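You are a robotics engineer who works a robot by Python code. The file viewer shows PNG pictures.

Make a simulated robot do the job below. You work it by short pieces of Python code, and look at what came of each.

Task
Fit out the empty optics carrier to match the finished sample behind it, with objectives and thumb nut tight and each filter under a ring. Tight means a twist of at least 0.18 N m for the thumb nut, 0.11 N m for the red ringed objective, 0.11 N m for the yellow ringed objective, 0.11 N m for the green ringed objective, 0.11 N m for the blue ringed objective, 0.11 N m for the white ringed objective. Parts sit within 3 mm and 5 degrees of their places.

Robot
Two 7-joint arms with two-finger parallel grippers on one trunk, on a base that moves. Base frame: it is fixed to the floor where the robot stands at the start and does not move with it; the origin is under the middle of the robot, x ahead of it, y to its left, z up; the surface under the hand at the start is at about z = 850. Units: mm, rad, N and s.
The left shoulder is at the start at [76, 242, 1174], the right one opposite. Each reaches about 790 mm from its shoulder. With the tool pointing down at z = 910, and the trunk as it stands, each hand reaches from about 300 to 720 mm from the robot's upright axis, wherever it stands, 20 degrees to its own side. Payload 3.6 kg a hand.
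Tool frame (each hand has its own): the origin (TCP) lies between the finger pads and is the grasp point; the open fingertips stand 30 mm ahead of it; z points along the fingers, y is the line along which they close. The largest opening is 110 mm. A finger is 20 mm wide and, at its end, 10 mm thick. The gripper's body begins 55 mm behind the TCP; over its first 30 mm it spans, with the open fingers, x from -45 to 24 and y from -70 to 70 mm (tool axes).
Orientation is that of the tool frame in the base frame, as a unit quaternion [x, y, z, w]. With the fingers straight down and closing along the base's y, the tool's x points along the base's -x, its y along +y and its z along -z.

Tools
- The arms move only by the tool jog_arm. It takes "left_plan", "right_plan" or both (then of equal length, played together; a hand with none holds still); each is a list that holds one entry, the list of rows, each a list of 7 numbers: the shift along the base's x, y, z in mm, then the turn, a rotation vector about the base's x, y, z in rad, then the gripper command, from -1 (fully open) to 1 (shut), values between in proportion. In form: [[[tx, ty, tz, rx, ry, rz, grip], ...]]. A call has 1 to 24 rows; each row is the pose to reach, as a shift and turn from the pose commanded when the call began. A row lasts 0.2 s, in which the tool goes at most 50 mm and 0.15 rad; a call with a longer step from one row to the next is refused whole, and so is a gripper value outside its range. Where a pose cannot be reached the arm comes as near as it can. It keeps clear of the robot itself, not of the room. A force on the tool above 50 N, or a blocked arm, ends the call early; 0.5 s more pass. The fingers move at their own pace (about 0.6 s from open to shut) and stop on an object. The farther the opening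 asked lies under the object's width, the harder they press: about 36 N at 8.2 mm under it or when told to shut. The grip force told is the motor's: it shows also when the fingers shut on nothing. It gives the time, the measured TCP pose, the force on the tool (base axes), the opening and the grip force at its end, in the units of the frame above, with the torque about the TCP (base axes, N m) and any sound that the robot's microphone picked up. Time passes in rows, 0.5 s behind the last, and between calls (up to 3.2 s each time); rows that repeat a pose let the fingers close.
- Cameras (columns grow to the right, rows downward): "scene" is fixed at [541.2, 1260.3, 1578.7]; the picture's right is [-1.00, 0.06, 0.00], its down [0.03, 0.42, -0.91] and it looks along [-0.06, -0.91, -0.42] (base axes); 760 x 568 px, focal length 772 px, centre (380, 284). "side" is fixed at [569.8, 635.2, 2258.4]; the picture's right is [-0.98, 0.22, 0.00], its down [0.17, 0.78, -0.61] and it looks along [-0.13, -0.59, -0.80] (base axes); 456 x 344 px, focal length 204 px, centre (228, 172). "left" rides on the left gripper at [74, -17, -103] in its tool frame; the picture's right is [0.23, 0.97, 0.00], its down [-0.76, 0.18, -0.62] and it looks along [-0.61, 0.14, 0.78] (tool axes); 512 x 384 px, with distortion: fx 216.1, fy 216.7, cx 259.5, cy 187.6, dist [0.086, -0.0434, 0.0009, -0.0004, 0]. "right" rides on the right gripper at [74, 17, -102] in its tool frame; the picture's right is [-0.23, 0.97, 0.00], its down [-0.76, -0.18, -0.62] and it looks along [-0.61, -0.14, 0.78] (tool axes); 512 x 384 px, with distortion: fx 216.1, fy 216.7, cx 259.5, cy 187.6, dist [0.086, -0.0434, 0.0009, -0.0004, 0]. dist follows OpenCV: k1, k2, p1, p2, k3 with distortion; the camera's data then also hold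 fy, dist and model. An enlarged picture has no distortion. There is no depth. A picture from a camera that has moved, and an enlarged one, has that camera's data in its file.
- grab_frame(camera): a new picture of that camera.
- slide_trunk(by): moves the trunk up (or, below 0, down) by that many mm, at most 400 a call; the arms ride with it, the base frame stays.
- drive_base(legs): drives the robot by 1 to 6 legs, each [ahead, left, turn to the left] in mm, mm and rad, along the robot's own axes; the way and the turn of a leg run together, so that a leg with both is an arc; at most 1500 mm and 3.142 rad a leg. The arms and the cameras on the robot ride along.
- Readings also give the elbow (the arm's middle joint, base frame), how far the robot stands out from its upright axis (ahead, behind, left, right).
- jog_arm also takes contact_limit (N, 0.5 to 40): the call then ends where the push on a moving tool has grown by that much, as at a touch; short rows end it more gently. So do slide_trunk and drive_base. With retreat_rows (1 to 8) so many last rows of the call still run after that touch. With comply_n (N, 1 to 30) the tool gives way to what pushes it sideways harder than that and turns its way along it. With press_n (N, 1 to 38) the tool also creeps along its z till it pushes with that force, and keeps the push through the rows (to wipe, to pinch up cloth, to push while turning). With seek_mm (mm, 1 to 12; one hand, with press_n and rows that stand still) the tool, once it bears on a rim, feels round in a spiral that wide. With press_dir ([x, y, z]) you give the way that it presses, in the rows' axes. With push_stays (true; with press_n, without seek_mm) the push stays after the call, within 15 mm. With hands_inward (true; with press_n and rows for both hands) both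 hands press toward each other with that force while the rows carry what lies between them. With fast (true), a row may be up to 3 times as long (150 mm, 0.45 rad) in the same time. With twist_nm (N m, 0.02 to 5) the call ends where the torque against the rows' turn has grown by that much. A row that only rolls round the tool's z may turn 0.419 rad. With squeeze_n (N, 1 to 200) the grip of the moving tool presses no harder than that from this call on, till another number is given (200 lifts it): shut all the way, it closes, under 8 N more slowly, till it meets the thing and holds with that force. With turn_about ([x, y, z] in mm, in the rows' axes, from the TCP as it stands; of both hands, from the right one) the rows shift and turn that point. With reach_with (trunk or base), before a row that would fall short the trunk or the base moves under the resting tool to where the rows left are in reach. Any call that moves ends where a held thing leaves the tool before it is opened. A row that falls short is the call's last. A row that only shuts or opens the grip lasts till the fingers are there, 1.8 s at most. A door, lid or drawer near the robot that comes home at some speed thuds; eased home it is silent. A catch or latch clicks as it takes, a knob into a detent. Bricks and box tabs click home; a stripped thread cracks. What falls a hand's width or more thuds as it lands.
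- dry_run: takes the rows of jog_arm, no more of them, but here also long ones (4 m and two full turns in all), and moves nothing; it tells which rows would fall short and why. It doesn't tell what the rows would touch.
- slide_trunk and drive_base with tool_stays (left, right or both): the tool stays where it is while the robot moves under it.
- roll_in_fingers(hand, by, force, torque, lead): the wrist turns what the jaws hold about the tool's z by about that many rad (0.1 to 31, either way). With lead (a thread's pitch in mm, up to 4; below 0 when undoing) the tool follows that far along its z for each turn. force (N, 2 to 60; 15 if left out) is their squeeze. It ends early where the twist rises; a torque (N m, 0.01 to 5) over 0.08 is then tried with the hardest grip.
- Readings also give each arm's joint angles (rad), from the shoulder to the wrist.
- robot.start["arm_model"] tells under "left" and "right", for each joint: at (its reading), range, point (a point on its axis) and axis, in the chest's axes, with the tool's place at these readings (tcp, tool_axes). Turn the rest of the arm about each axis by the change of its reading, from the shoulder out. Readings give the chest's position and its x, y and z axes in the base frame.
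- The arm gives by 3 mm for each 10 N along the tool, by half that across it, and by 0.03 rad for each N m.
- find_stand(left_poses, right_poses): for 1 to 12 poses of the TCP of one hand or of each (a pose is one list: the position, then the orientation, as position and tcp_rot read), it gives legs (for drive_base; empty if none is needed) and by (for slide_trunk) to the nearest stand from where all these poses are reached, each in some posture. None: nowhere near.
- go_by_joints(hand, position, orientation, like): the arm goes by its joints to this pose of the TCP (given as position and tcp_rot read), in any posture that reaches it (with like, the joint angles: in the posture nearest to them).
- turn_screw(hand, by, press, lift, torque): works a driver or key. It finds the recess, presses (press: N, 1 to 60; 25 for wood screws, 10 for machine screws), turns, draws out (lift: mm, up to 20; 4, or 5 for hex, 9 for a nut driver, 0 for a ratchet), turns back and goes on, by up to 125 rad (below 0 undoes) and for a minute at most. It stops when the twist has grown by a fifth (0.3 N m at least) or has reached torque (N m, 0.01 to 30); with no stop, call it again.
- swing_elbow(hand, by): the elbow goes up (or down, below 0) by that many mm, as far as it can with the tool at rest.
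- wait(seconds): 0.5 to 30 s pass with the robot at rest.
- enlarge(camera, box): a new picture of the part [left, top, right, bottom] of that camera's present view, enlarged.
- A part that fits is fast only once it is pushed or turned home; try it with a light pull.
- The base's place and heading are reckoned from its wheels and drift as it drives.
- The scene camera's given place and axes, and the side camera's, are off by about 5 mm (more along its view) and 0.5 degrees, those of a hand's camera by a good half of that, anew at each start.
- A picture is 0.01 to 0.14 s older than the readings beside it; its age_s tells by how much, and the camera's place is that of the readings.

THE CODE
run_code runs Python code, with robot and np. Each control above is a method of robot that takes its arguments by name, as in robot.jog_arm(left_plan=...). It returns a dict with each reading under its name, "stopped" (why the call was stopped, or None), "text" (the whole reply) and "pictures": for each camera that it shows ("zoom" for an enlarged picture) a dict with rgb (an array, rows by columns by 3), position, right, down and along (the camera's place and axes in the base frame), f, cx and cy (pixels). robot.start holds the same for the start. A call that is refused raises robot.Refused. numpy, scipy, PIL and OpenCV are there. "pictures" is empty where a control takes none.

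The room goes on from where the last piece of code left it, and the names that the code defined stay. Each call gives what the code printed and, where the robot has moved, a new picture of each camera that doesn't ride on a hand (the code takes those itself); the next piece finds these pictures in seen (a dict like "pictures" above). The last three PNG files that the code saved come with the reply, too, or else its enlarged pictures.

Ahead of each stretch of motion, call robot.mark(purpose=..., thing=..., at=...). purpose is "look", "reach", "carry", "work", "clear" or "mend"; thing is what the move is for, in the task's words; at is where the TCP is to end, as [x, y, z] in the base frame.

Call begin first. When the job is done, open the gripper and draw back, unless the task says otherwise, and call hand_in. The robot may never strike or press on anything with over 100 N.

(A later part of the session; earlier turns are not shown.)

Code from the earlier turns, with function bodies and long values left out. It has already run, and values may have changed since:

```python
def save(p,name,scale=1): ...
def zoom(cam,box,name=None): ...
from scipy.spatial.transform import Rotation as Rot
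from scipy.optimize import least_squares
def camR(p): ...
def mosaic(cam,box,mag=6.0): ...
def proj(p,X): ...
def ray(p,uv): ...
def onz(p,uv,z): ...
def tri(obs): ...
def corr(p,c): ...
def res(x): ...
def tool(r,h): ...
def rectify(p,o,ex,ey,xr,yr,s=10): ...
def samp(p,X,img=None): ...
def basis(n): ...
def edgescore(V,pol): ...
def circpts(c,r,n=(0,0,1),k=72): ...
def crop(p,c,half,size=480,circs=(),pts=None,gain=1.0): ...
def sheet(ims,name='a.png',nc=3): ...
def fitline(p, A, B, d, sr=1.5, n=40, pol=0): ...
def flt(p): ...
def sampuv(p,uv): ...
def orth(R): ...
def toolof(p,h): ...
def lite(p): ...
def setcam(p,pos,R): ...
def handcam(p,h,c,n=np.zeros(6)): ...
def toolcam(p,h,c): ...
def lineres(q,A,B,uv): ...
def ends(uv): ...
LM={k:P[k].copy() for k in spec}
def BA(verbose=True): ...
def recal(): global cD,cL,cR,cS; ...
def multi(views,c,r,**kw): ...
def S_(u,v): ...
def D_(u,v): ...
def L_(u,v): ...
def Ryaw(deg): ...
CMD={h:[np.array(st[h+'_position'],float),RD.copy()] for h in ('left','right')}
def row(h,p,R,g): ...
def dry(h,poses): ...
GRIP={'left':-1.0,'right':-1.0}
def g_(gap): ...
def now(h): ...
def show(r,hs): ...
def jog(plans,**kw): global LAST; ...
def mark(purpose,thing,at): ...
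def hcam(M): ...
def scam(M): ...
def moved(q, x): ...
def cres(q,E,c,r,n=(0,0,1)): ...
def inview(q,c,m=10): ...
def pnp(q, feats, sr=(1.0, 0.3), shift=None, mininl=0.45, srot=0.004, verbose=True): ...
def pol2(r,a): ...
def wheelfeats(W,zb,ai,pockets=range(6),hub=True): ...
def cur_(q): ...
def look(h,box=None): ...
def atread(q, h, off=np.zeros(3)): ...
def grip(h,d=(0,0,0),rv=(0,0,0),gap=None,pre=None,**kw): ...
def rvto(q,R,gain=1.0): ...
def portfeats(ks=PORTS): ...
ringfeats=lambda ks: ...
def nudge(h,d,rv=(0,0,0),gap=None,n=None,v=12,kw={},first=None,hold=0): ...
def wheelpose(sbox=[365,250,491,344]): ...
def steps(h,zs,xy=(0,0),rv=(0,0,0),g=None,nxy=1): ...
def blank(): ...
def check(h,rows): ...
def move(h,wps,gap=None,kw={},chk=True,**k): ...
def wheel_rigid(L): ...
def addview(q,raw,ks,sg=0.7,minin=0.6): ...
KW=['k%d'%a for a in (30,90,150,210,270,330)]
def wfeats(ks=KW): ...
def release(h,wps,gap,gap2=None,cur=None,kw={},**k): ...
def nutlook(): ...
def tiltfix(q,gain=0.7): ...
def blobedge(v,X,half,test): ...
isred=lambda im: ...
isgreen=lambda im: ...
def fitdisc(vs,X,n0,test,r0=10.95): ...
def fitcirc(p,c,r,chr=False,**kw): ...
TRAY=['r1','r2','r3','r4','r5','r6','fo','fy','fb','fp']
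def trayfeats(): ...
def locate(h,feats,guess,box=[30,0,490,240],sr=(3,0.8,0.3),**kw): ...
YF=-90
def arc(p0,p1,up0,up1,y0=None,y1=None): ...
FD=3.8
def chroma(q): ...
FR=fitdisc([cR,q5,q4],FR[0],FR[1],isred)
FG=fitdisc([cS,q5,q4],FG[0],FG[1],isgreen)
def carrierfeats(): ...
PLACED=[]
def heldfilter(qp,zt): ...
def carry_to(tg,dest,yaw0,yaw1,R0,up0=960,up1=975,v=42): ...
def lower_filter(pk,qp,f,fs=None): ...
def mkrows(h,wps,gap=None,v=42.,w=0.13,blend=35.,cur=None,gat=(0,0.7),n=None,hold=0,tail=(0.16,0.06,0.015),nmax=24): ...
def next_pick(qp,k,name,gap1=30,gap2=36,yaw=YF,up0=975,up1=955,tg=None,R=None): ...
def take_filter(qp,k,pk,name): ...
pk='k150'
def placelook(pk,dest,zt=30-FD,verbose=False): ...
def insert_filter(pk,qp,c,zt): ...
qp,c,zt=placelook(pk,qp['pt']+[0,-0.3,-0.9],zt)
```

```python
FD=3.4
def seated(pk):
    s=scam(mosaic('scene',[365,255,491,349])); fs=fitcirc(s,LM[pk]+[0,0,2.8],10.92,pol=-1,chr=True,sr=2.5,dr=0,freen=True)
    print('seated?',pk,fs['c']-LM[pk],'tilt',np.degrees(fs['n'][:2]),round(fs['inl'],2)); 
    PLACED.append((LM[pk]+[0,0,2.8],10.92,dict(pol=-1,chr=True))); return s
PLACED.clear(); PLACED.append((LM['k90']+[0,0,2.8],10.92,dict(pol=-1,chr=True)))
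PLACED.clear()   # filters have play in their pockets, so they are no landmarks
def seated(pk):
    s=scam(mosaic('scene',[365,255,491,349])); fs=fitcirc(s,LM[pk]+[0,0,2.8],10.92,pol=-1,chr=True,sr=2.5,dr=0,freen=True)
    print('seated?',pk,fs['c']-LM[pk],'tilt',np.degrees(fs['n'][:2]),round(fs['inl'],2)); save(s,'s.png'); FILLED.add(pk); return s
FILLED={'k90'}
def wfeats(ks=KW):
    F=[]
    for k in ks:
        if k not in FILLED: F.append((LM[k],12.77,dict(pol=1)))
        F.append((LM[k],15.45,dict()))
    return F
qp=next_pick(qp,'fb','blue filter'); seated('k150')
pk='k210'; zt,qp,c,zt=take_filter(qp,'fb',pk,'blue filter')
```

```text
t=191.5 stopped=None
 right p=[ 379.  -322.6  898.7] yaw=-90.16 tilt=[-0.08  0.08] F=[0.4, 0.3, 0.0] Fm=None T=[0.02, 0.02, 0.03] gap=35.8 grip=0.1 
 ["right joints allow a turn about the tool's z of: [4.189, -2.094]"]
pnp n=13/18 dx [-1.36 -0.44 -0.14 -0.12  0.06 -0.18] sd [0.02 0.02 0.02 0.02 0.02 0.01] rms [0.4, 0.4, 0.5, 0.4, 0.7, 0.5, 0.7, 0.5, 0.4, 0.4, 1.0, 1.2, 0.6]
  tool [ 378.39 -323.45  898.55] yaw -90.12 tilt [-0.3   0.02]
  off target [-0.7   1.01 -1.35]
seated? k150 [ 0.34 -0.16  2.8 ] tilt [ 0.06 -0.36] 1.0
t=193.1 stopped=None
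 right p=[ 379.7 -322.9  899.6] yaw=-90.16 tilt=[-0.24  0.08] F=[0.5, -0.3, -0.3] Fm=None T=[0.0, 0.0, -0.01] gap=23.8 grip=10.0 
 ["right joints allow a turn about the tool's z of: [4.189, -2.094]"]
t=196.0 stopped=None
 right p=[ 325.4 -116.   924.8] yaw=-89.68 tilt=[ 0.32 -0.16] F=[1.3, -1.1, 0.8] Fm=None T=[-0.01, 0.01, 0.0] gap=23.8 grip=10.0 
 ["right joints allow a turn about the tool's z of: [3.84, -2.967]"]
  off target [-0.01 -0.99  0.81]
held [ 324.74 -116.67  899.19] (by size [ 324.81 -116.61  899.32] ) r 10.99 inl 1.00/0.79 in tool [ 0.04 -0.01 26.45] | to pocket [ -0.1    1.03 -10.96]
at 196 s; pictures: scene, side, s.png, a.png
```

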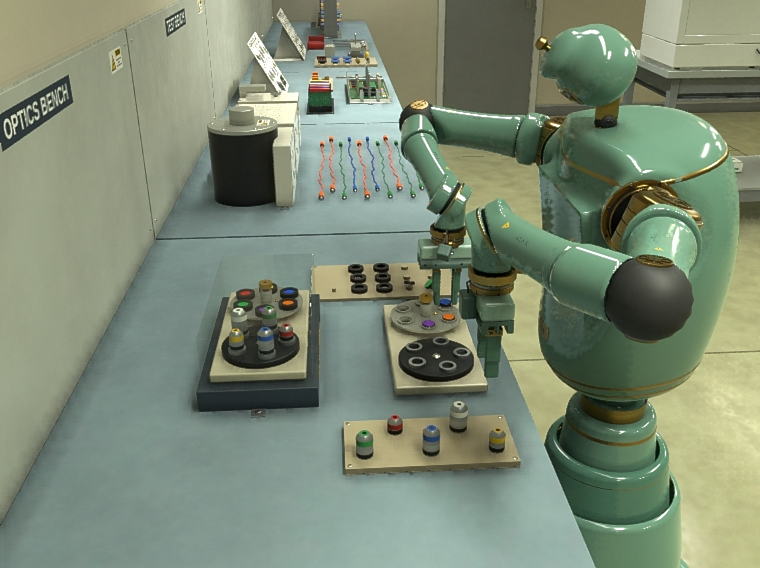

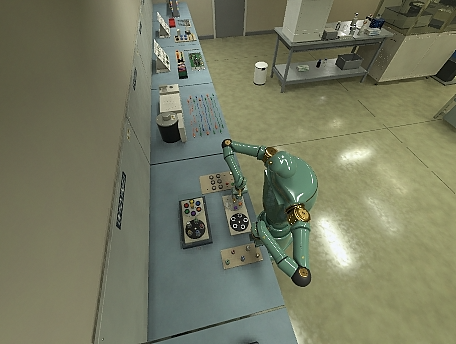

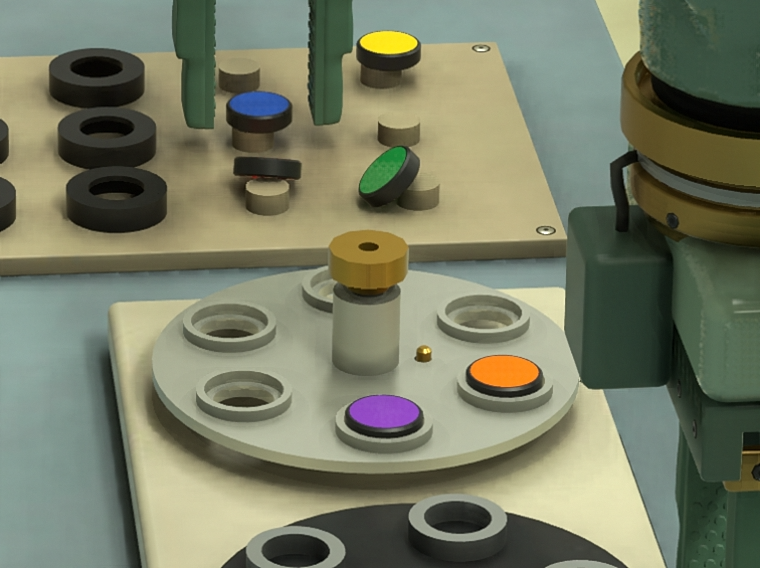

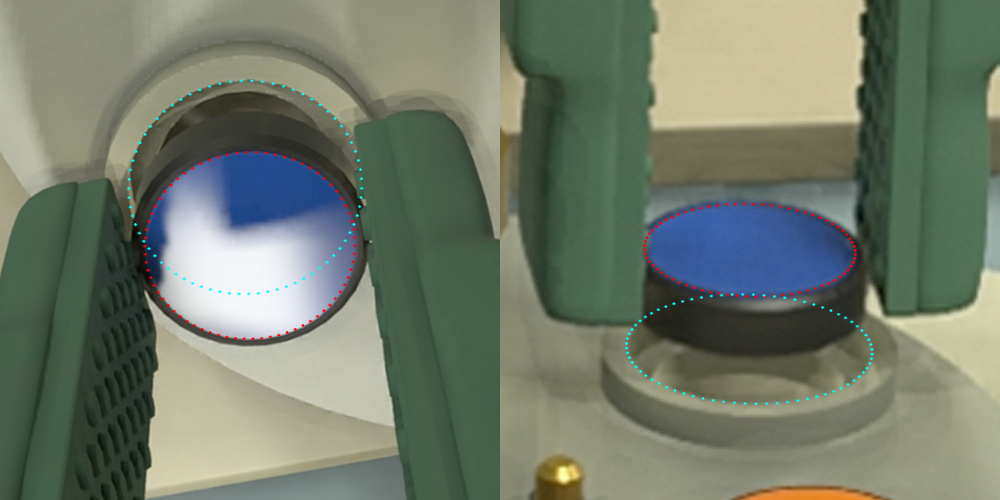

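```python
def gaincorr(d):
    n=np.linalg.norm(d); return d*(max(0.55*n,n-0.6)/max(n,1e-6))
def insert_filter(pk,qp,c,zt):
    for it in range(3):
        d=(LM[pk]-c)[:2]; gapz=c[2]-7-LM[pk][2]
        if np.linalg.norm(d)<(0.4 if gapz>2.2 else 0.55): break
        dz=max(gapz-1.0,0) if gapz>0.3 else -1.2
        jog({'right':steps('right',[dz*0.4,dz*0.8,dz],gaincorr(d),nxy=2)},contact_limit=5)
        qp,c,zt=placelook(pk,qp['pt']+np.r_[d,-dz],zt)
    d=(LM[pk]-c)[:2]; assert np.linalg.norm(d)<0.7
    D=min(qp['pt'][2]-30.35-LM[pk][2],c[2]-LM[pk][2]-2.8)
    jog({'right':steps('right',np.linspace(0,D,int(np.ceil(D/1.0))+1)[1:],gaincorr(d))},contact_limit=5)
    qp,c,zt=placelook(pk,qp['pt']+np.r_[d,-D],zt)
    ok=c[2]-7<LM[pk][2]-1.0 and np.linalg.norm((LM[pk]-c)[:2])<0.6; print('IN' if ok else 'NOT IN')
    return qp,c,zt,ok
qp,c,zt,ok=insert_filter(pk,qp,c,zt)
```

```text
t=197.0 stopped=None
 right p=[ 325.7 -115.   922.2] yaw=-89.68 tilt=[ 0.32 -0.16] F=[-0.4, 0.0, 0.7] Fm=None T=[0.01, 0.01, -0.02] gap=23.8 grip=10.3 
 ["right joints allow a turn about the tool's z of: [3.84, -2.967]"]
  off target [ 0.25 -0.61 -0.12]
held [ 324.83 -116.33  895.95] (by size [ 324.96 -116.19  896.23] ) r 10.98 inl 1.00/0.72 in tool [-0.04 -0.07 26.62] | to pocket [-0.19  0.69 -7.72]
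t=197.7 stopped=None
 right p=[ 325.7 -113.3  922.3] yaw=-89.68 tilt=[ 0.32 -0.16] F=[0.5, -0.4, 0.3] Fm=None T=[0.01, 0.01, 0.01] gap=23.8 grip=10.1 
 ["right joints allow a turn about the tool's z of: [3.84, -2.967]"]
  off target [ 0.7   0.57 -0.55]
held [ 325.34 -115.05  895.44] (by size [ 325.46 -114.93  895.7 ] ) r 10.99 inl 1.00/0.79 in tool [-0.03 -0.06 26.58] | to pocket [-0.71 -0.59 -7.21]
t=198.7 stopped=None
 right p=[ 324.9 -114.7  923.5] yaw=-89.68 tilt=[ 0.41 -0.08] F=[0.4, 0.1, -0.7] Fm=None T=[-0.01, 0.02, -0.02] gap=23.8 grip=10.6 
 ["right joints allow a turn about the tool's z of: [3.84, -2.967]"]
  off target [-0.04 -0.25  0.52]
held [ 324.59 -115.9   897.13] (by size [ 324.71 -115.76  897.41] ) r 10.99 inl 1.00/0.78 in tool [-0.04 -0.06 26.61] | to pocket [ 0.04  0.26 -8.9 ]
t=200.1 stopped=None
 right p=[ 324.4 -114.4  918.4] yaw=-89.68 tilt=[ 0.32 -0.16] F=[0.8, -0.6, 1.4] Fm=None T=[-0.03, 0.01, -0.01] gap=23.8 grip=10.6 
 ["right joints allow a turn about the tool's z of: [3.84, -2.967]"]
  off target [-0.56 -0.28  0.11]
held [ 324.1  -116.4   891.35] (by size [ 324.1  -116.4   891.35] ) r 10.91 inl 0.85/0.67 in tool [-0.51 -0.04 27.34] | to pocket [ 0.54  0.76 -3.12]
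NOT IN
at 200 s; pictures: scene, side, a.png
```

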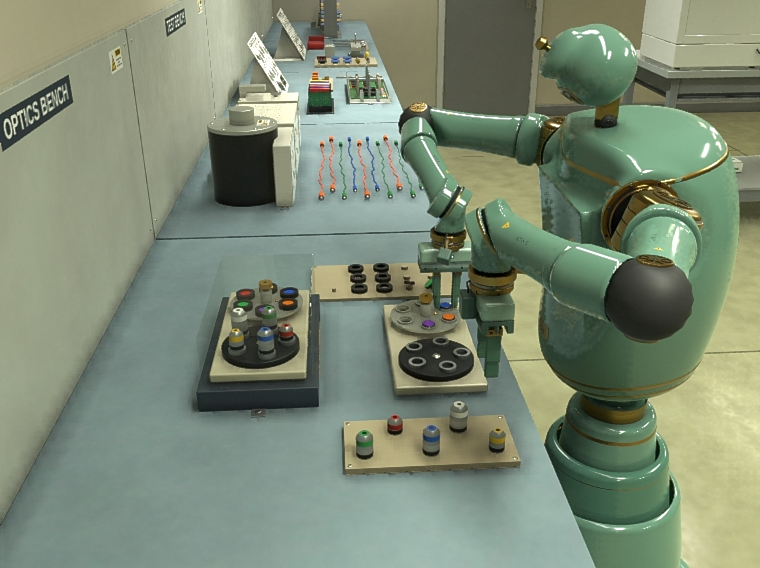

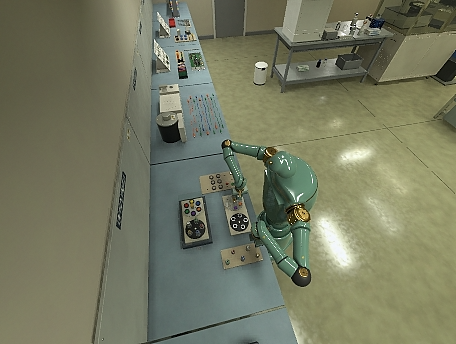

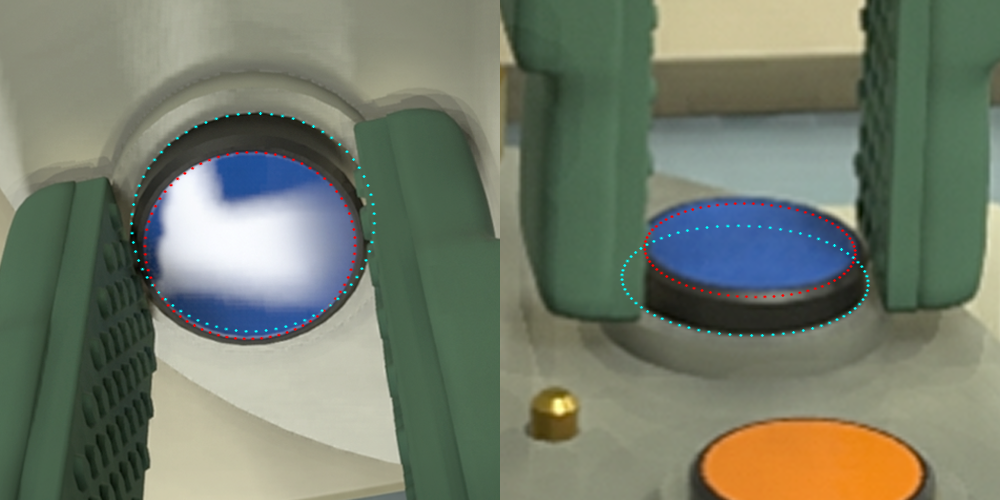

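```python
def disc2(views,c,r=10.95,n=(0,0,1)):
    for it in range(2):
        fs=[fitcirc(v,c,r,n=n,pol=-1,chr=True,sr=1.2 if it==0 else 0,dr=0,freen=True,fine=4) for v in views]
        def nn(x): m=np.array([x[3],x[4],1.]); return m/np.linalg.norm(m)
        o=least_squares(lambda x:np.concatenate([cres(v,f['E'],x[:3],x[5],nn(x)) for v,f in zip(views,fs)]+[[(x[5]-r)*10]]),np.r_[c,n[0]/n[2],n[1]/n[2],r],loss='soft_l1',f_scale=0.5)
        c,n=o.x[:3],nn(o.x)
    return c,n,float(np.sqrt(np.mean(o.fun**2)))
s=scam(mosaic('scene',[365,255,491,349]))
c2,n2,e=disc2([qp,s],c); print(c2-LM[pk],np.degrees(n2[:2]),e)
sheet([crop(v,c2,18,600,[(c2,10.92,n2),(LM[pk],12.77)],gain=1.4) for v in (qp,s)],'a.png',2)
```

```text
[-0.49 -0.38  3.85] [-1.16 -1.84] 0.40071792486755725
at 200 s; pictures: a.png
```

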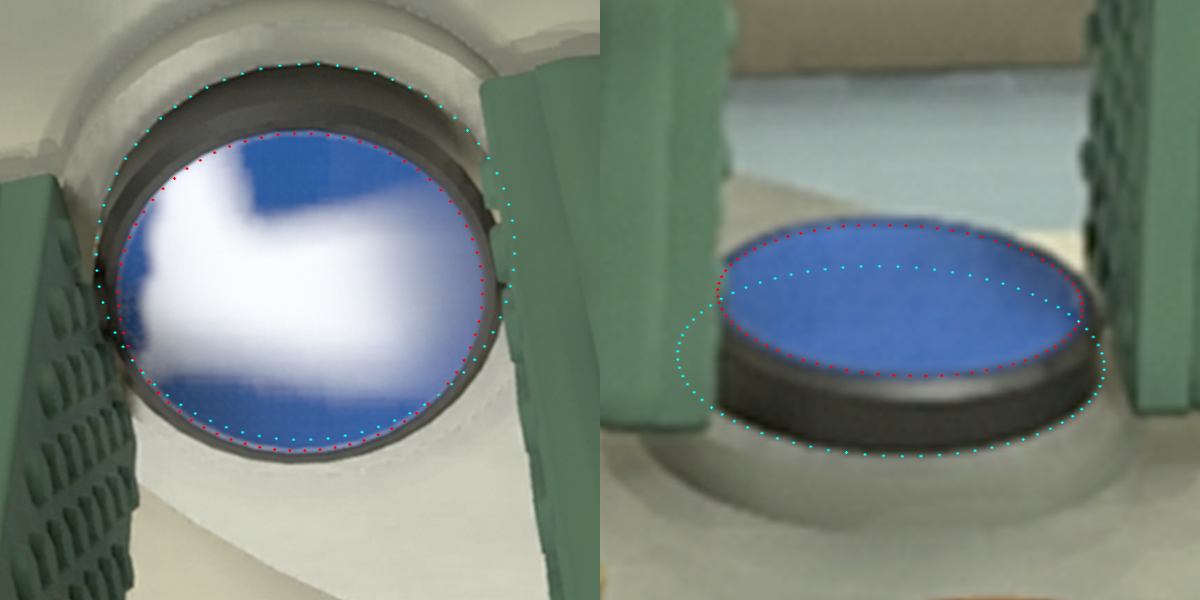

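```python
def take_filter(qp,k,pk,name):
    f=fitcirc(qp,LM[k],10.9,pol=-1,chr=True,sr=2); assert f['inl']>0.6 and np.linalg.norm(f['c']-LM[k])<1.5
    tg=f['c']+[0,0,30-FD]; d=tg-qp['pt']
    if np.linalg.norm(d)<0.6: d=np.zeros(3); tg=qp['pt'].copy()
    r=grip('right',0.8*d,squeeze_n=16); assert 22<r['right_finger_gap']<26
    zt=tg[2]-LM[k][2]; TRAY.remove(k)
    dest=LM[pk]+[0,0,zt+7+3]
    mark('carry',name,LM[pk]+[0,0,30.3])
    carry_to(tg,dest,YF,YF,qp['Rt'])
    return placelook(pk,dest,zt)
def insert_filter(pk,qp,c,zt):
    d=(LM[pk]-c)[:2]; gapz=c[2]-7-LM[pk][2]; n=np.linalg.norm(d); dc=d*(max(0.65*n,n-0.5)/max(n,1e-6))
    D=min(qp['pt'][2]-30.35-LM[pk][2],c[2]-LM[pk][2]-2.8)
    z1=gapz-0.9; zs=([z1*0.4,z1*0.8,z1] if z1>0.3 else [-1.0,-1.2,-0.6]); zs+=list(np.linspace(zs[-1],D,int(np.ceil((D-zs[-1])/0.9))+1)[1:])
    jog({'right':steps('right',zs,dc,nxy=2)},contact_limit=6)
    qp,c,zt=placelook(pk,qp['pt']+np.r_[d,-D],zt)
    s=scam(mosaic('scene',[365,255,491,349]))
    try:
        c2,n2,e=disc2([qp,s],c); print('  disc',c2-LM[pk],'tilt',np.degrees(n2[:2]),round(e,2))
        if e<0.6: c=c2
        else: n2=np.array([0,0,1.])
    except Exception as ex: n2=np.array([0,0,1.]); print('disc fit failed')
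    ok=c[2]-7+12.5*np.linalg.norm(n2[:2])<LM[pk][2]-0.9 and np.linalg.norm((LM[pk]-c)[:2])<0.8; print('IN' if ok else 'NOT IN')
    return qp,c,zt,ok
qp=next_pick(qp,'fy','yellow filter'); seated('k210')
pk='k270'; qp,c,zt=take_filter(qp,'fy',pk,'yellow filter')
```

```text
t=203.6 stopped=None
 right p=[ 325.6 -378.   898.6] yaw=-89.92 tilt=[ 0.24 -0.08] F=[0.4, -0.2, 0.6] Fm=None T=[-0.02, 0.03, -0.01] gap=37.7 grip=0.0 
 ["right joints allow a turn about the tool's z of: [4.189, -1.745]"]
pnp n=3/17 dx [-0.5  -1.34 -1.3   0.16 -0.22 -0.12] sd [0.08 0.14 0.21 0.16 0.11 0.06] rms [0.5, 0.4, 0.6]
  tool [ 323.98 -378.34  899.49] yaw -89.93 tilt [0.24 0.17]
  off target [ 0.29  0.12 -0.41]
seated? k210 [-0.38 -0.29  2.8 ] tilt [-0.02 -1.03] 1.0
t=204.8 stopped=None
 right p=[ 325.2 -377.9  898.8] yaw=-89.84 tilt=[ 0.24 -0.08] F=[0.2, -0.3, 0.3] Fm=[0.13, 0.01, 0.33] T=[0.01, -0.01, -0.03] gap=23.7 grip=14.2 
 ["right joints allow a turn about the tool's z of: [4.189, -1.745]"]
t=207.9 stopped=None
 right p=[ 368.2 -138.8  923.3] yaw=-90.00 tilt=[0. 0.] F=[0.5, 1.0, 0.4] Fm=None T=[0.0, -0.03, 0.02] gap=23.7 grip=15.0 
 ["right joints allow a turn about the tool's z of: [4.014, -2.618]"]
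  off target [ 0.43 -0.06 -0.09]
held [ 367.6  -140.41  897.99] (by size [ 367.6  -140.41  897.99] ) r 10.96 inl 1.00/0.48 in tool [-0.3   0.06 26.34] | to pocket [-0.46  0.4  -9.76]
at 208 s; pictures: scene, side, s.png, a.png
```

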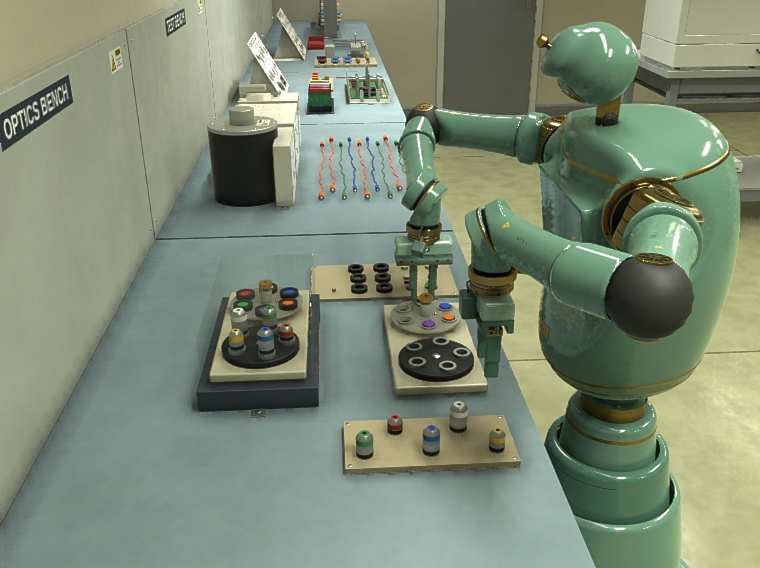

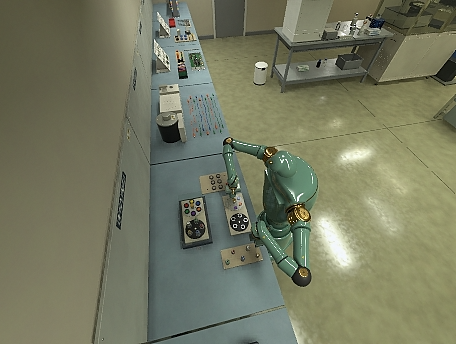

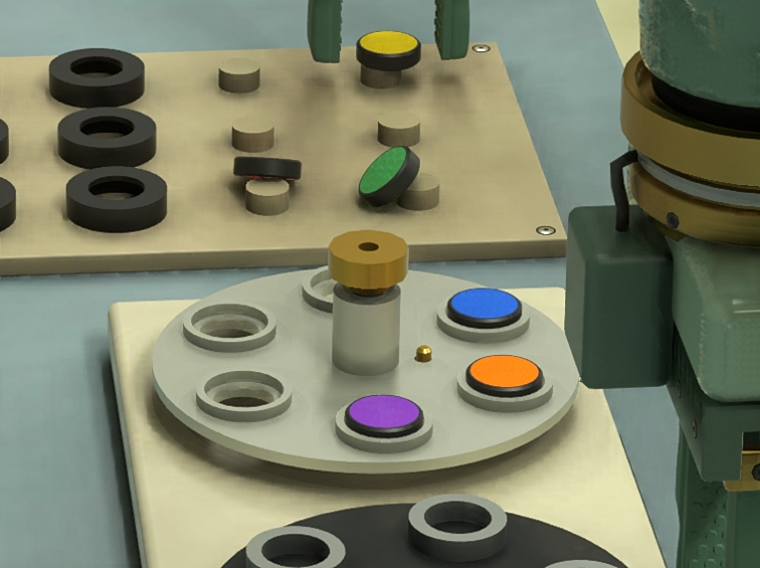

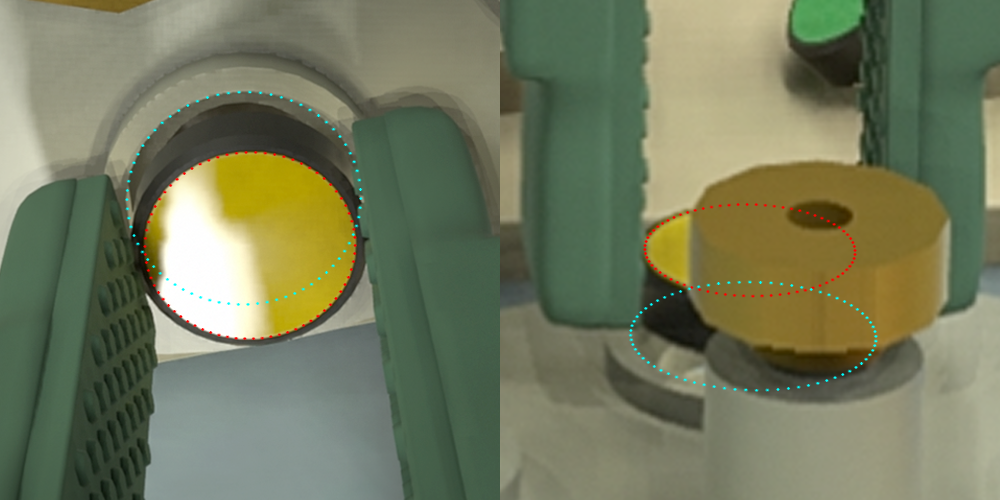

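```python
qp,c,zt,ok=insert_filter(pk,qp,c,zt)
def tiltR(n,yaw):
    # tool z = -n, closing axis level and square to the lean, nearest to the given yaw
    hz=np.cross([0,0,1.],n); hz/=np.linalg.norm(hz); y0=Ryaw(yaw)[:,1]; y=hz*np.sign(hz@y0); z=-n; return np.c_[np.cross(y,z),y,z]
CMD['right']=list(now('right')); p0=now('right')[0]
for nm,F,yaws in (('red',FR,(-100,-280,80)),('green',FG,(0,-180))):
    for yw_ in yaws:
        R=tiltR(F[1],yw_); tg=F[0]+F[1]*(30-FD)
        mid=Ryaw(-90+(yw_+90)/2)
        print(nm,yw_,R[:,0],dry('right',[(p0+[0,0,50],-90),((p0+tg)/2+[0,0,70],mid),(tg+F[1]*40,R),(tg,R)]))
```

```text
t=209.7 stopped=None
 right p=[ 367.2 -138.9  918. ] yaw=-90.00 tilt=[ 0.08 -0.08] F=[0.1, -0.5, 0.5] Fm=None T=[-0.02, -0.03, -0.01] gap=23.7 grip=14.4 
 ["right joints allow a turn about the tool's z of: [4.014, -2.618]"]
  off target [-0.51  0.06  0.2 ]
held [ 366.65 -140.    892.38] (by size [ 366.65 -140.    892.38] ) r 10.96 inl 1.00/0.46 in tool [-0.33  0.07 26.41] | to pocket [ 0.48 -0.01 -4.15]
  disc [-0.49 -0.    4.13] tilt [-0.43 -0.09] 0.39
IN
red -100 [0.2  0.87 0.45] every row is in reach
red -280 [-0.2  -0.87 -0.45] right hand would fall short: row 3, 4 (row 3: joint 7 at its end (1 is at the shoulder); short by 21.0 mm and 0.873 rad; another posture of the arm reaches the last pose; with reach_with the robot looks for a place from which the rows are in reach)
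red 80 [-0.2  -0.87 -0.45] right hand would fall short: row 3, 4 (row 3: joint 3, 7 at its end (1 is at the shoulder); short by 50.0 mm and 0.716 rad; another posture of the arm reaches the last pose; with reach_with the robot looks for a place from which the rows are in reach)
green 0 [-0.74 -0.01  0.67] every row is in reach
green -180 [ 0.74  0.01 -0.67] every row is in reach
at 210 s; pictures: scene, side, a.png
```

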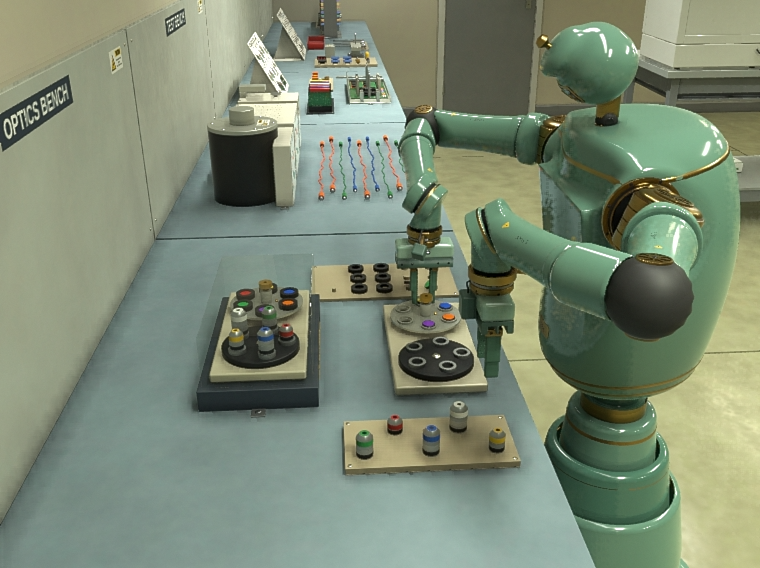

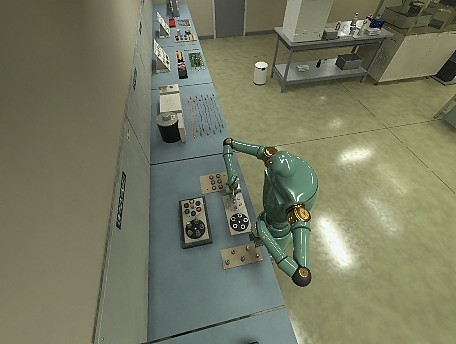

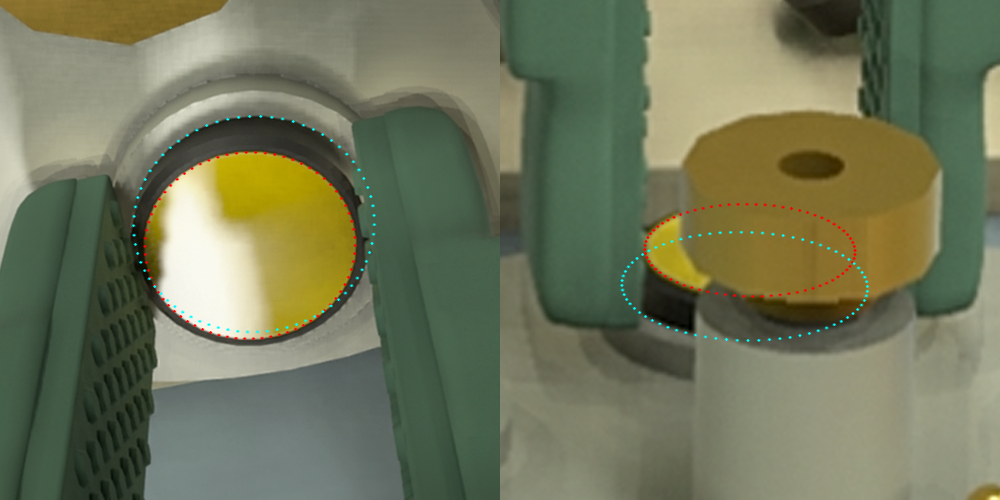

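```python
Rr=tiltR(FR[1],-100); tg=FR[0]+FR[1]*(30-FD)
mark('reach','red filter',tg)
p=qp['pt']; pre=tg+FR[1]*3
r=release('right',[(p+[0,0,45],None),(tg+FR[1]*55,Rr),(pre,Rr)],30,33,cur=cur_(qp),blend=[25,30],nmax=23,v=34,w=0.12)
qp=locate('right',trayfeats(),pre)
s=seated('k270')
c2,n2,e=disc2([qp],FR[0],n=FR[1]); print(c2-FR[0],n2-FR[1],e)
f=fitcirc(qp,FR[0],10.95,n=FR[1],pol=-1,chr=True,sr=2); print(f['c']-FR[0],f['r'],f['inl'],'in tool',qp['Rt'].T@(f['c']-qp['pt']),qp['Rt'].T@FR[1])
save(qp,'a.png',0.45)
```

```text
t=212.9 stopped=None
 right p=[ 377.4 -293.7  897. ] yaw=-103.19 tilt=[ 5.51 25.16] F=[-0.4, 0.0, 0.2] Fm=None T=[-0.01, 0.0, -0.02] gap=32.9 grip=0.1 
 ["right joints allow a turn about the tool's z of: [4.014, -1.92]"]
pnp n=9/16 dx [ 0.77 -1.47  0.67 -0.17  0.04 -0.17] sd [0.03 0.04 0.04 0.05 0.02 0.01] rms [0.5, 0.5, 0.4, 0.4, 0.4, 0.4, 0.7, 0.5, 0.4]
  tool [ 376.68 -295.29  896.67] yaw -103.27 tilt [ 5.32 25.1 ]
  off target [-0.23  0.42  0.39]
seated? k270 [-0.02 -0.46  2.8 ] tilt [ 0.53 -0.04] 0.44
[ 0.09 -0.    0.78] [0. 0. 0.] 0.15125199686109625
[ 0.01 -0.01 -0.  ] 11.017051429291055 1.0 in tool [-0.44  0.57 29.78] [-0.   -0.01 -1.  ]
at 213 s; pictures: scene, side, s.png, a.png
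```

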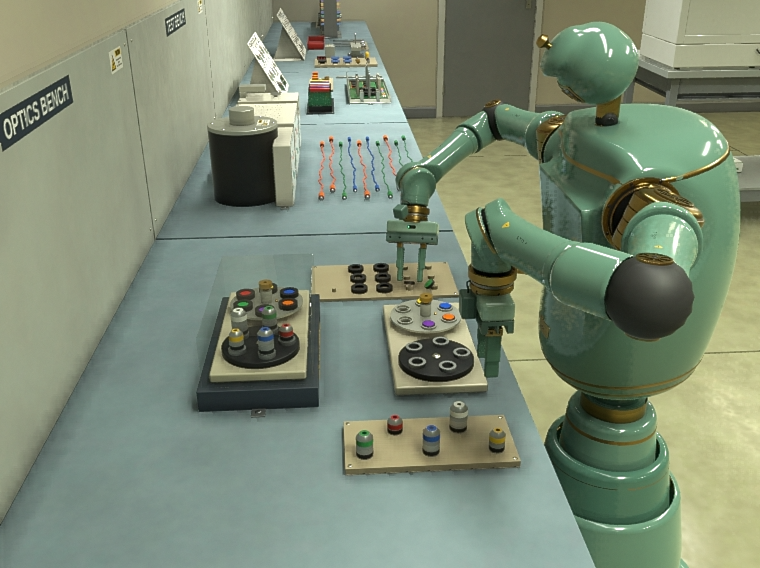

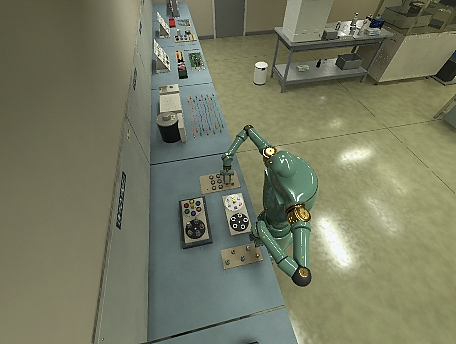

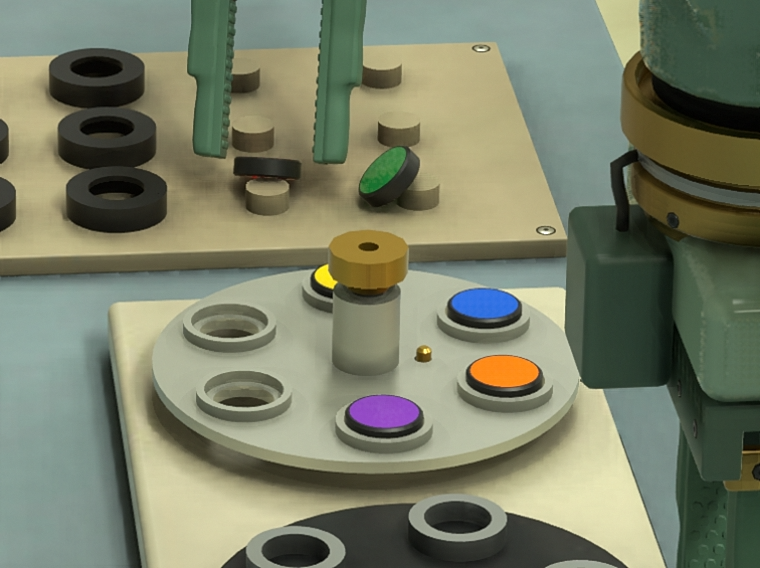

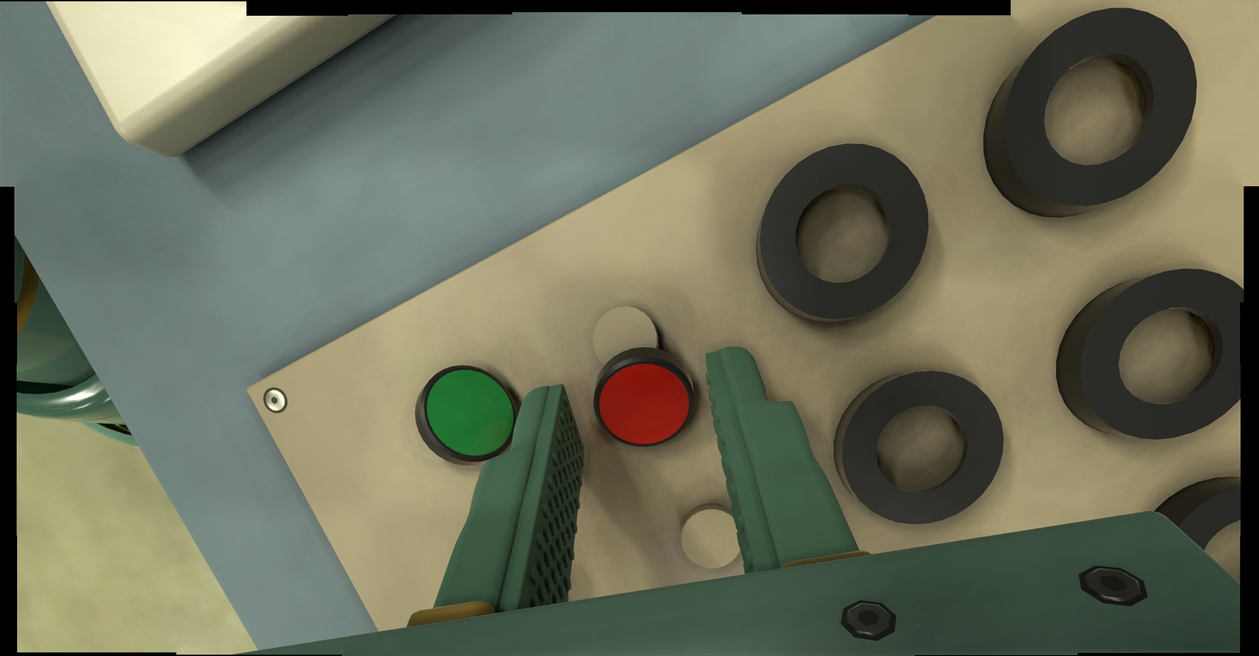

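```python
def take_tilted(qp,f,n,pk,name,yaw):
    tg=f['c']+n*(30-FD); d=tg-qp['pt']; dn=n*(d@n); d=dn+0.75*(d-dn)
    r=jog({'right':np.array([list(d*0.6)+[0,0,0,GRIP['right']],list(d)+[0,0,0,GRIP['right']],list(d)+[0,0,0,1.0]])},squeeze_n=16); assert 22<r['right_finger_gap']<26
    zt=30-FD; dest=LM[pk]+[0,0,zt+7+4.5]
    mark('carry',name,LM[pk]+[0,0,30.3])
    move('right',[(tg+n*35+[0,0,25],qp['Rt']),(np.r_[dest[:2],980],yaw),(dest,yaw)],cur=(tg,qp['Rt']),blend=[30,35],v=36,w=0.12)
    return placelook(pk,dest,zt)
pk='k330'; qp,c,zt=take_tilted(qp,f,FR[1],pk,'red filter',-90)
s=scam(mosaic('scene',[365,255,491,349])); c2,n2,e=disc2([qp,s],c); print(c2-LM[pk],np.degrees(n2[:2]),e)
```

```text
t=214.2 stopped=None
 right p=[ 377.5 -292.8  892.2] yaw=-103.37 tilt=[ 5.54 25.15] F=[-0.7, -0.2, 1.3] Fm=None T=[0.02, 0.06, -0.02] gap=23.9 grip=13.9 
 ["right joints allow a turn about the tool's z of: [4.014, -1.92]"]
t=217.4 stopped=None
 right p=[ 409.8 -116.3  925.3] yaw=-89.76 tilt=[0.32 0.49] F=[0.0, 0.6, 0.3] Fm=None T=[-0.01, 0.03, 0.01] gap=23.7 grip=13.5 
 ["right joints allow a turn about the tool's z of: [4.014, -2.443]"]
  off target [ 0.03 -0.64 -0.64]
held [ 409.58 -116.01  898.92] (by size [ 409.62 -115.66  899.57] ) r 11.01 inl 1.00/0.91 in tool [-0.17 -0.08 26.77] | to pocket [ -0.08   0.61 -10.68]
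[ 0.06 -0.61 10.68] [-0.36 -0.68] 0.35964266209840684
at 217 s; pictures: scene, side, a.png
```

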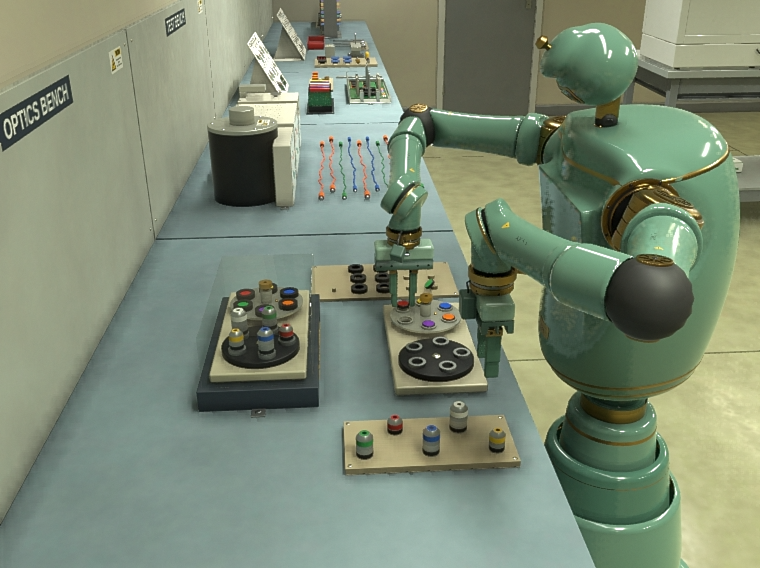

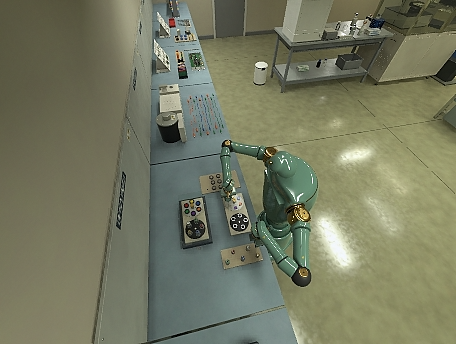

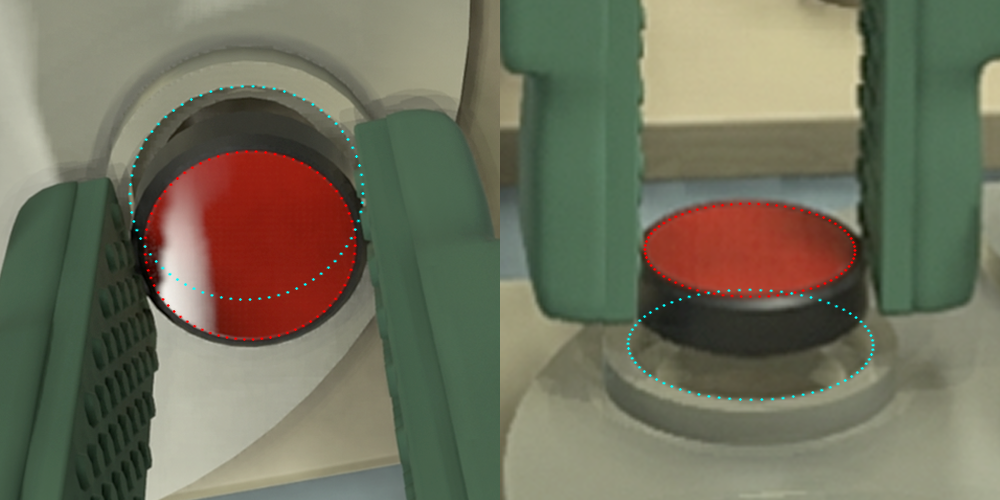

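```python
qp,c,zt,ok=insert_filter(pk,qp,c,zt)
if ok:
    Rg=tiltR(FG[1],0); tg=FG[0]+FG[1]*(30-FD)
    mark('reach','green filter',tg)
    p=qp['pt']; pre=tg+FG[1]*3.5
    r=release('right',[(p+[0,0,50],None),(tg+FG[1]*55+[0,0,8],Rg),(pre,Rg)],30,35,cur=cur_(qp),blend=[25,30],nmax=23,v=34,w=0.135)
    qp=locate('right',trayfeats()+portfeats(),pre,sr=(4,0.8,0.3))
    s=seated('k330')
    f=fitcirc(qp,FG[0],10.95,n=FG[1],pol=-1,chr=True,sr=2); print(f['c']-FG[0],f['r'],f['inl'],'in tool',qp['Rt'].T@(f['c']-qp['pt']),qp['Rt'].T@FG[1])
    save(qp,'a.png',0.45)
```

```text
t=219.5 stopped=None
 right p=[ 408.8 -114.   918.8] yaw=-89.76 tilt=[0.4  0.41] F=[-0.6, 0.2, -0.3] Fm=None T=[0.01, -0.03, 0.02] gap=23.7 grip=13.3 
 ["right joints allow a turn about the tool's z of: [4.014, -2.618]"]
  off target [ 0.2  -0.18  0.37]
held [ 409.68 -115.54  892.25] (by size [ 409.73 -115.22  892.85] ) r 11.03 inl 1.00/0.97 in tool [-0.13 -0.09 26.71] | to pocket [-0.18  0.14 -4.01]
  disc [ 0.18 -0.15  3.99] tilt [-0.39 -0.65] 0.32
IN
DRY: right hand would fall short: row 16, 17 (row 16: joint 7 at its end (1 is at the shoulder); short by 9.0 mm and 0.035 rad; another posture of the arm reaches the last pose; with reach_with the robot looks for a place from which the rows are in reach)
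Traceback (most recent call last):
  File "code66", line 7, in <module>
    r=release('right',[(p+[0,0,50],None),(tg+FG[1]*55+[0,0,8],Rg),(pre,Rg)],30,35,cur=cur_(qp),blend=[25,30],nmax=23,v=34,w=0.135)
  File "code40", line 5, in release
    rows=np.vstack([[0,0,0,0,0,0,g_(gap)],rows]); assert check(h,rows)
                                                         ~~~~~^^^^^^^^
AssertionError
at 219 s; pictures: scene, side, a.png
```

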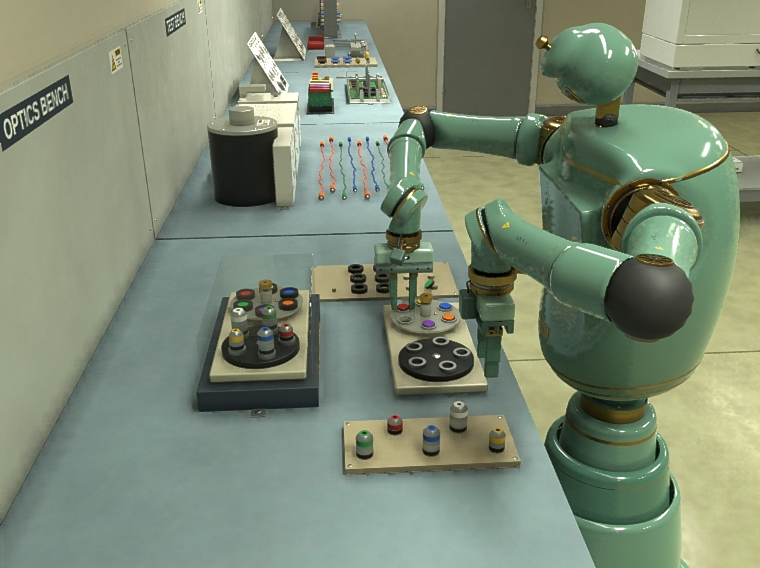

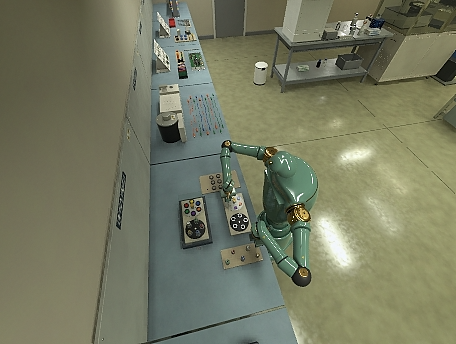

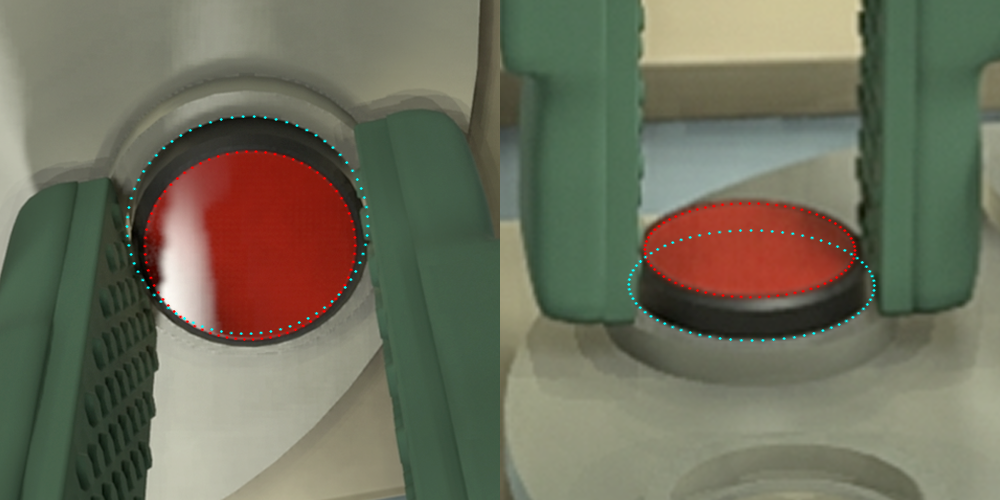

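```python
def tryrows(h,wps,**k):
    rows=mkrows(h,wps,None,**k)
    st_=np.diff(np.vstack([np.zeros(7),rows]),axis=0)
    return len(rows),np.linalg.norm(st_[:,:3],axis=1).max().round(1),np.linalg.norm(st_[:,3:6],axis=1).max().round(3),robot.dry_run(**{h+'_plan':[rows.round(5).tolist()]})['text']
tg=FG[0]+FG[1]*(30-FD); p=qp['pt']
for nm,R in (('0,roll5',tiltR(FG[1],0)@Rot.from_euler('z',5,degrees=True).as_matrix()),('0,roll9',tiltR(FG[1],0)@Rot.from_euler('z',9,degrees=True).as_matrix()),('180',tiltR(FG[1],-180))):
    print(nm,tryrows('right',[(p+[0,0,50],None),(tg+FG[1]*55+[0,0,8],R),(tg,R)],cur=cur_(qp),blend=[25,30],nmax=23,v=34,w=0.135))
blank()
```

```text
0,roll5 (20, np.float64(22.8), np.float64(0.129), 'every row is in reach')
0,roll9 (19, np.float64(23.7), np.float64(0.135), 'every row is in reach')
180 (20, np.float64(23.6), np.float64(0.134), 'every row is in reach')
at 219 s; pictures: scene, side, n.png
```

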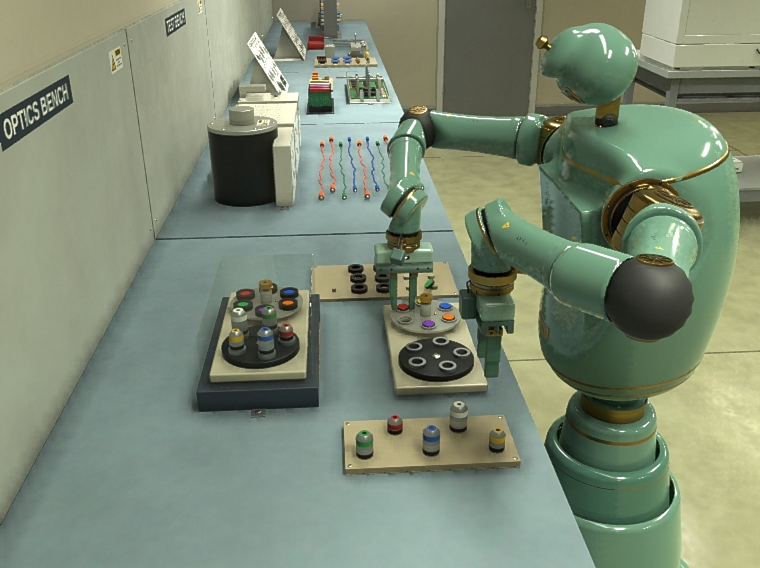

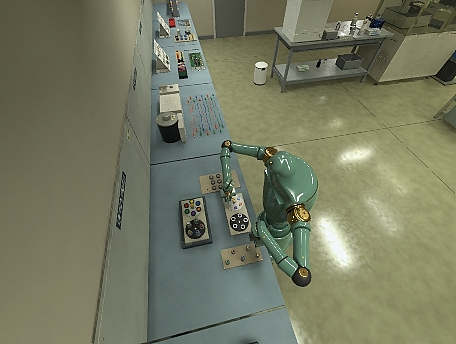

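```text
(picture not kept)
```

```python
Rg=tiltR(FG[1],0)@Rot.from_euler('z',7,degrees=True).as_matrix(); tg=FG[0]+FG[1]*(30-FD)+Rg[:,0]*1.0
mark('reach','green filter',tg)
pre=tg+FG[1]*4
r=release('right',[(p+[0,0,50],None),(tg+FG[1]*55+[0,0,8],Rg),(pre,Rg)],30,33,cur=cur_(qp),blend=[25,30],nmax=23,v=34,w=0.135)
qp=locate('right',trayfeats()+portfeats(),pre,sr=(4,0.8,0.3))
s=seated('k330')
f=fitcirc(qp,FG[0],10.95,n=FG[1],pol=-1,chr=True,sr=2); print(f['c']-FG[0],f['r'],f['inl'],'in tool',qp['Rt'].T@(f['c']-qp['pt']),qp['Rt'].T@FG[1])
save(qp,'a.png',0.45)
```

```text
t=224.3 stopped=None
 right p=[ 359.5 -263.7  893.5] yaw=-9.06 tilt=[-38.29  -0.35] F=[-0.5, 0.6, -0.2] Fm=None T=[0.01, 0.02, 0.01] gap=32.7 grip=0.1 
 ["right joints allow a turn about the tool's z of: [5.934, 0.0]"]
pnp n=2/26 dx [-2.39 -0.74  1.72 -0.04 -0.06 -0.05] sd [0.29 0.27 0.54 0.18 0.23 0.11] rms [0.3, 0.2]
  tool [ 359.29 -264.73  894.49] yaw -9.09 tilt [-38.22  -0.6 ]
  off target [-0.12  1.27 -0.27]
seated? k330 [ 0.01 -0.26  2.8 ] tilt [ 0.09 -0.85] 1.0
[-0.04  0.09  0.03] 10.997776476161937 1.0 in tool [-0.8  -1.12 30.34] [-0.01 -0.   -1.  ]
at 224 s; pictures: scene, side, s.png, a.png
```

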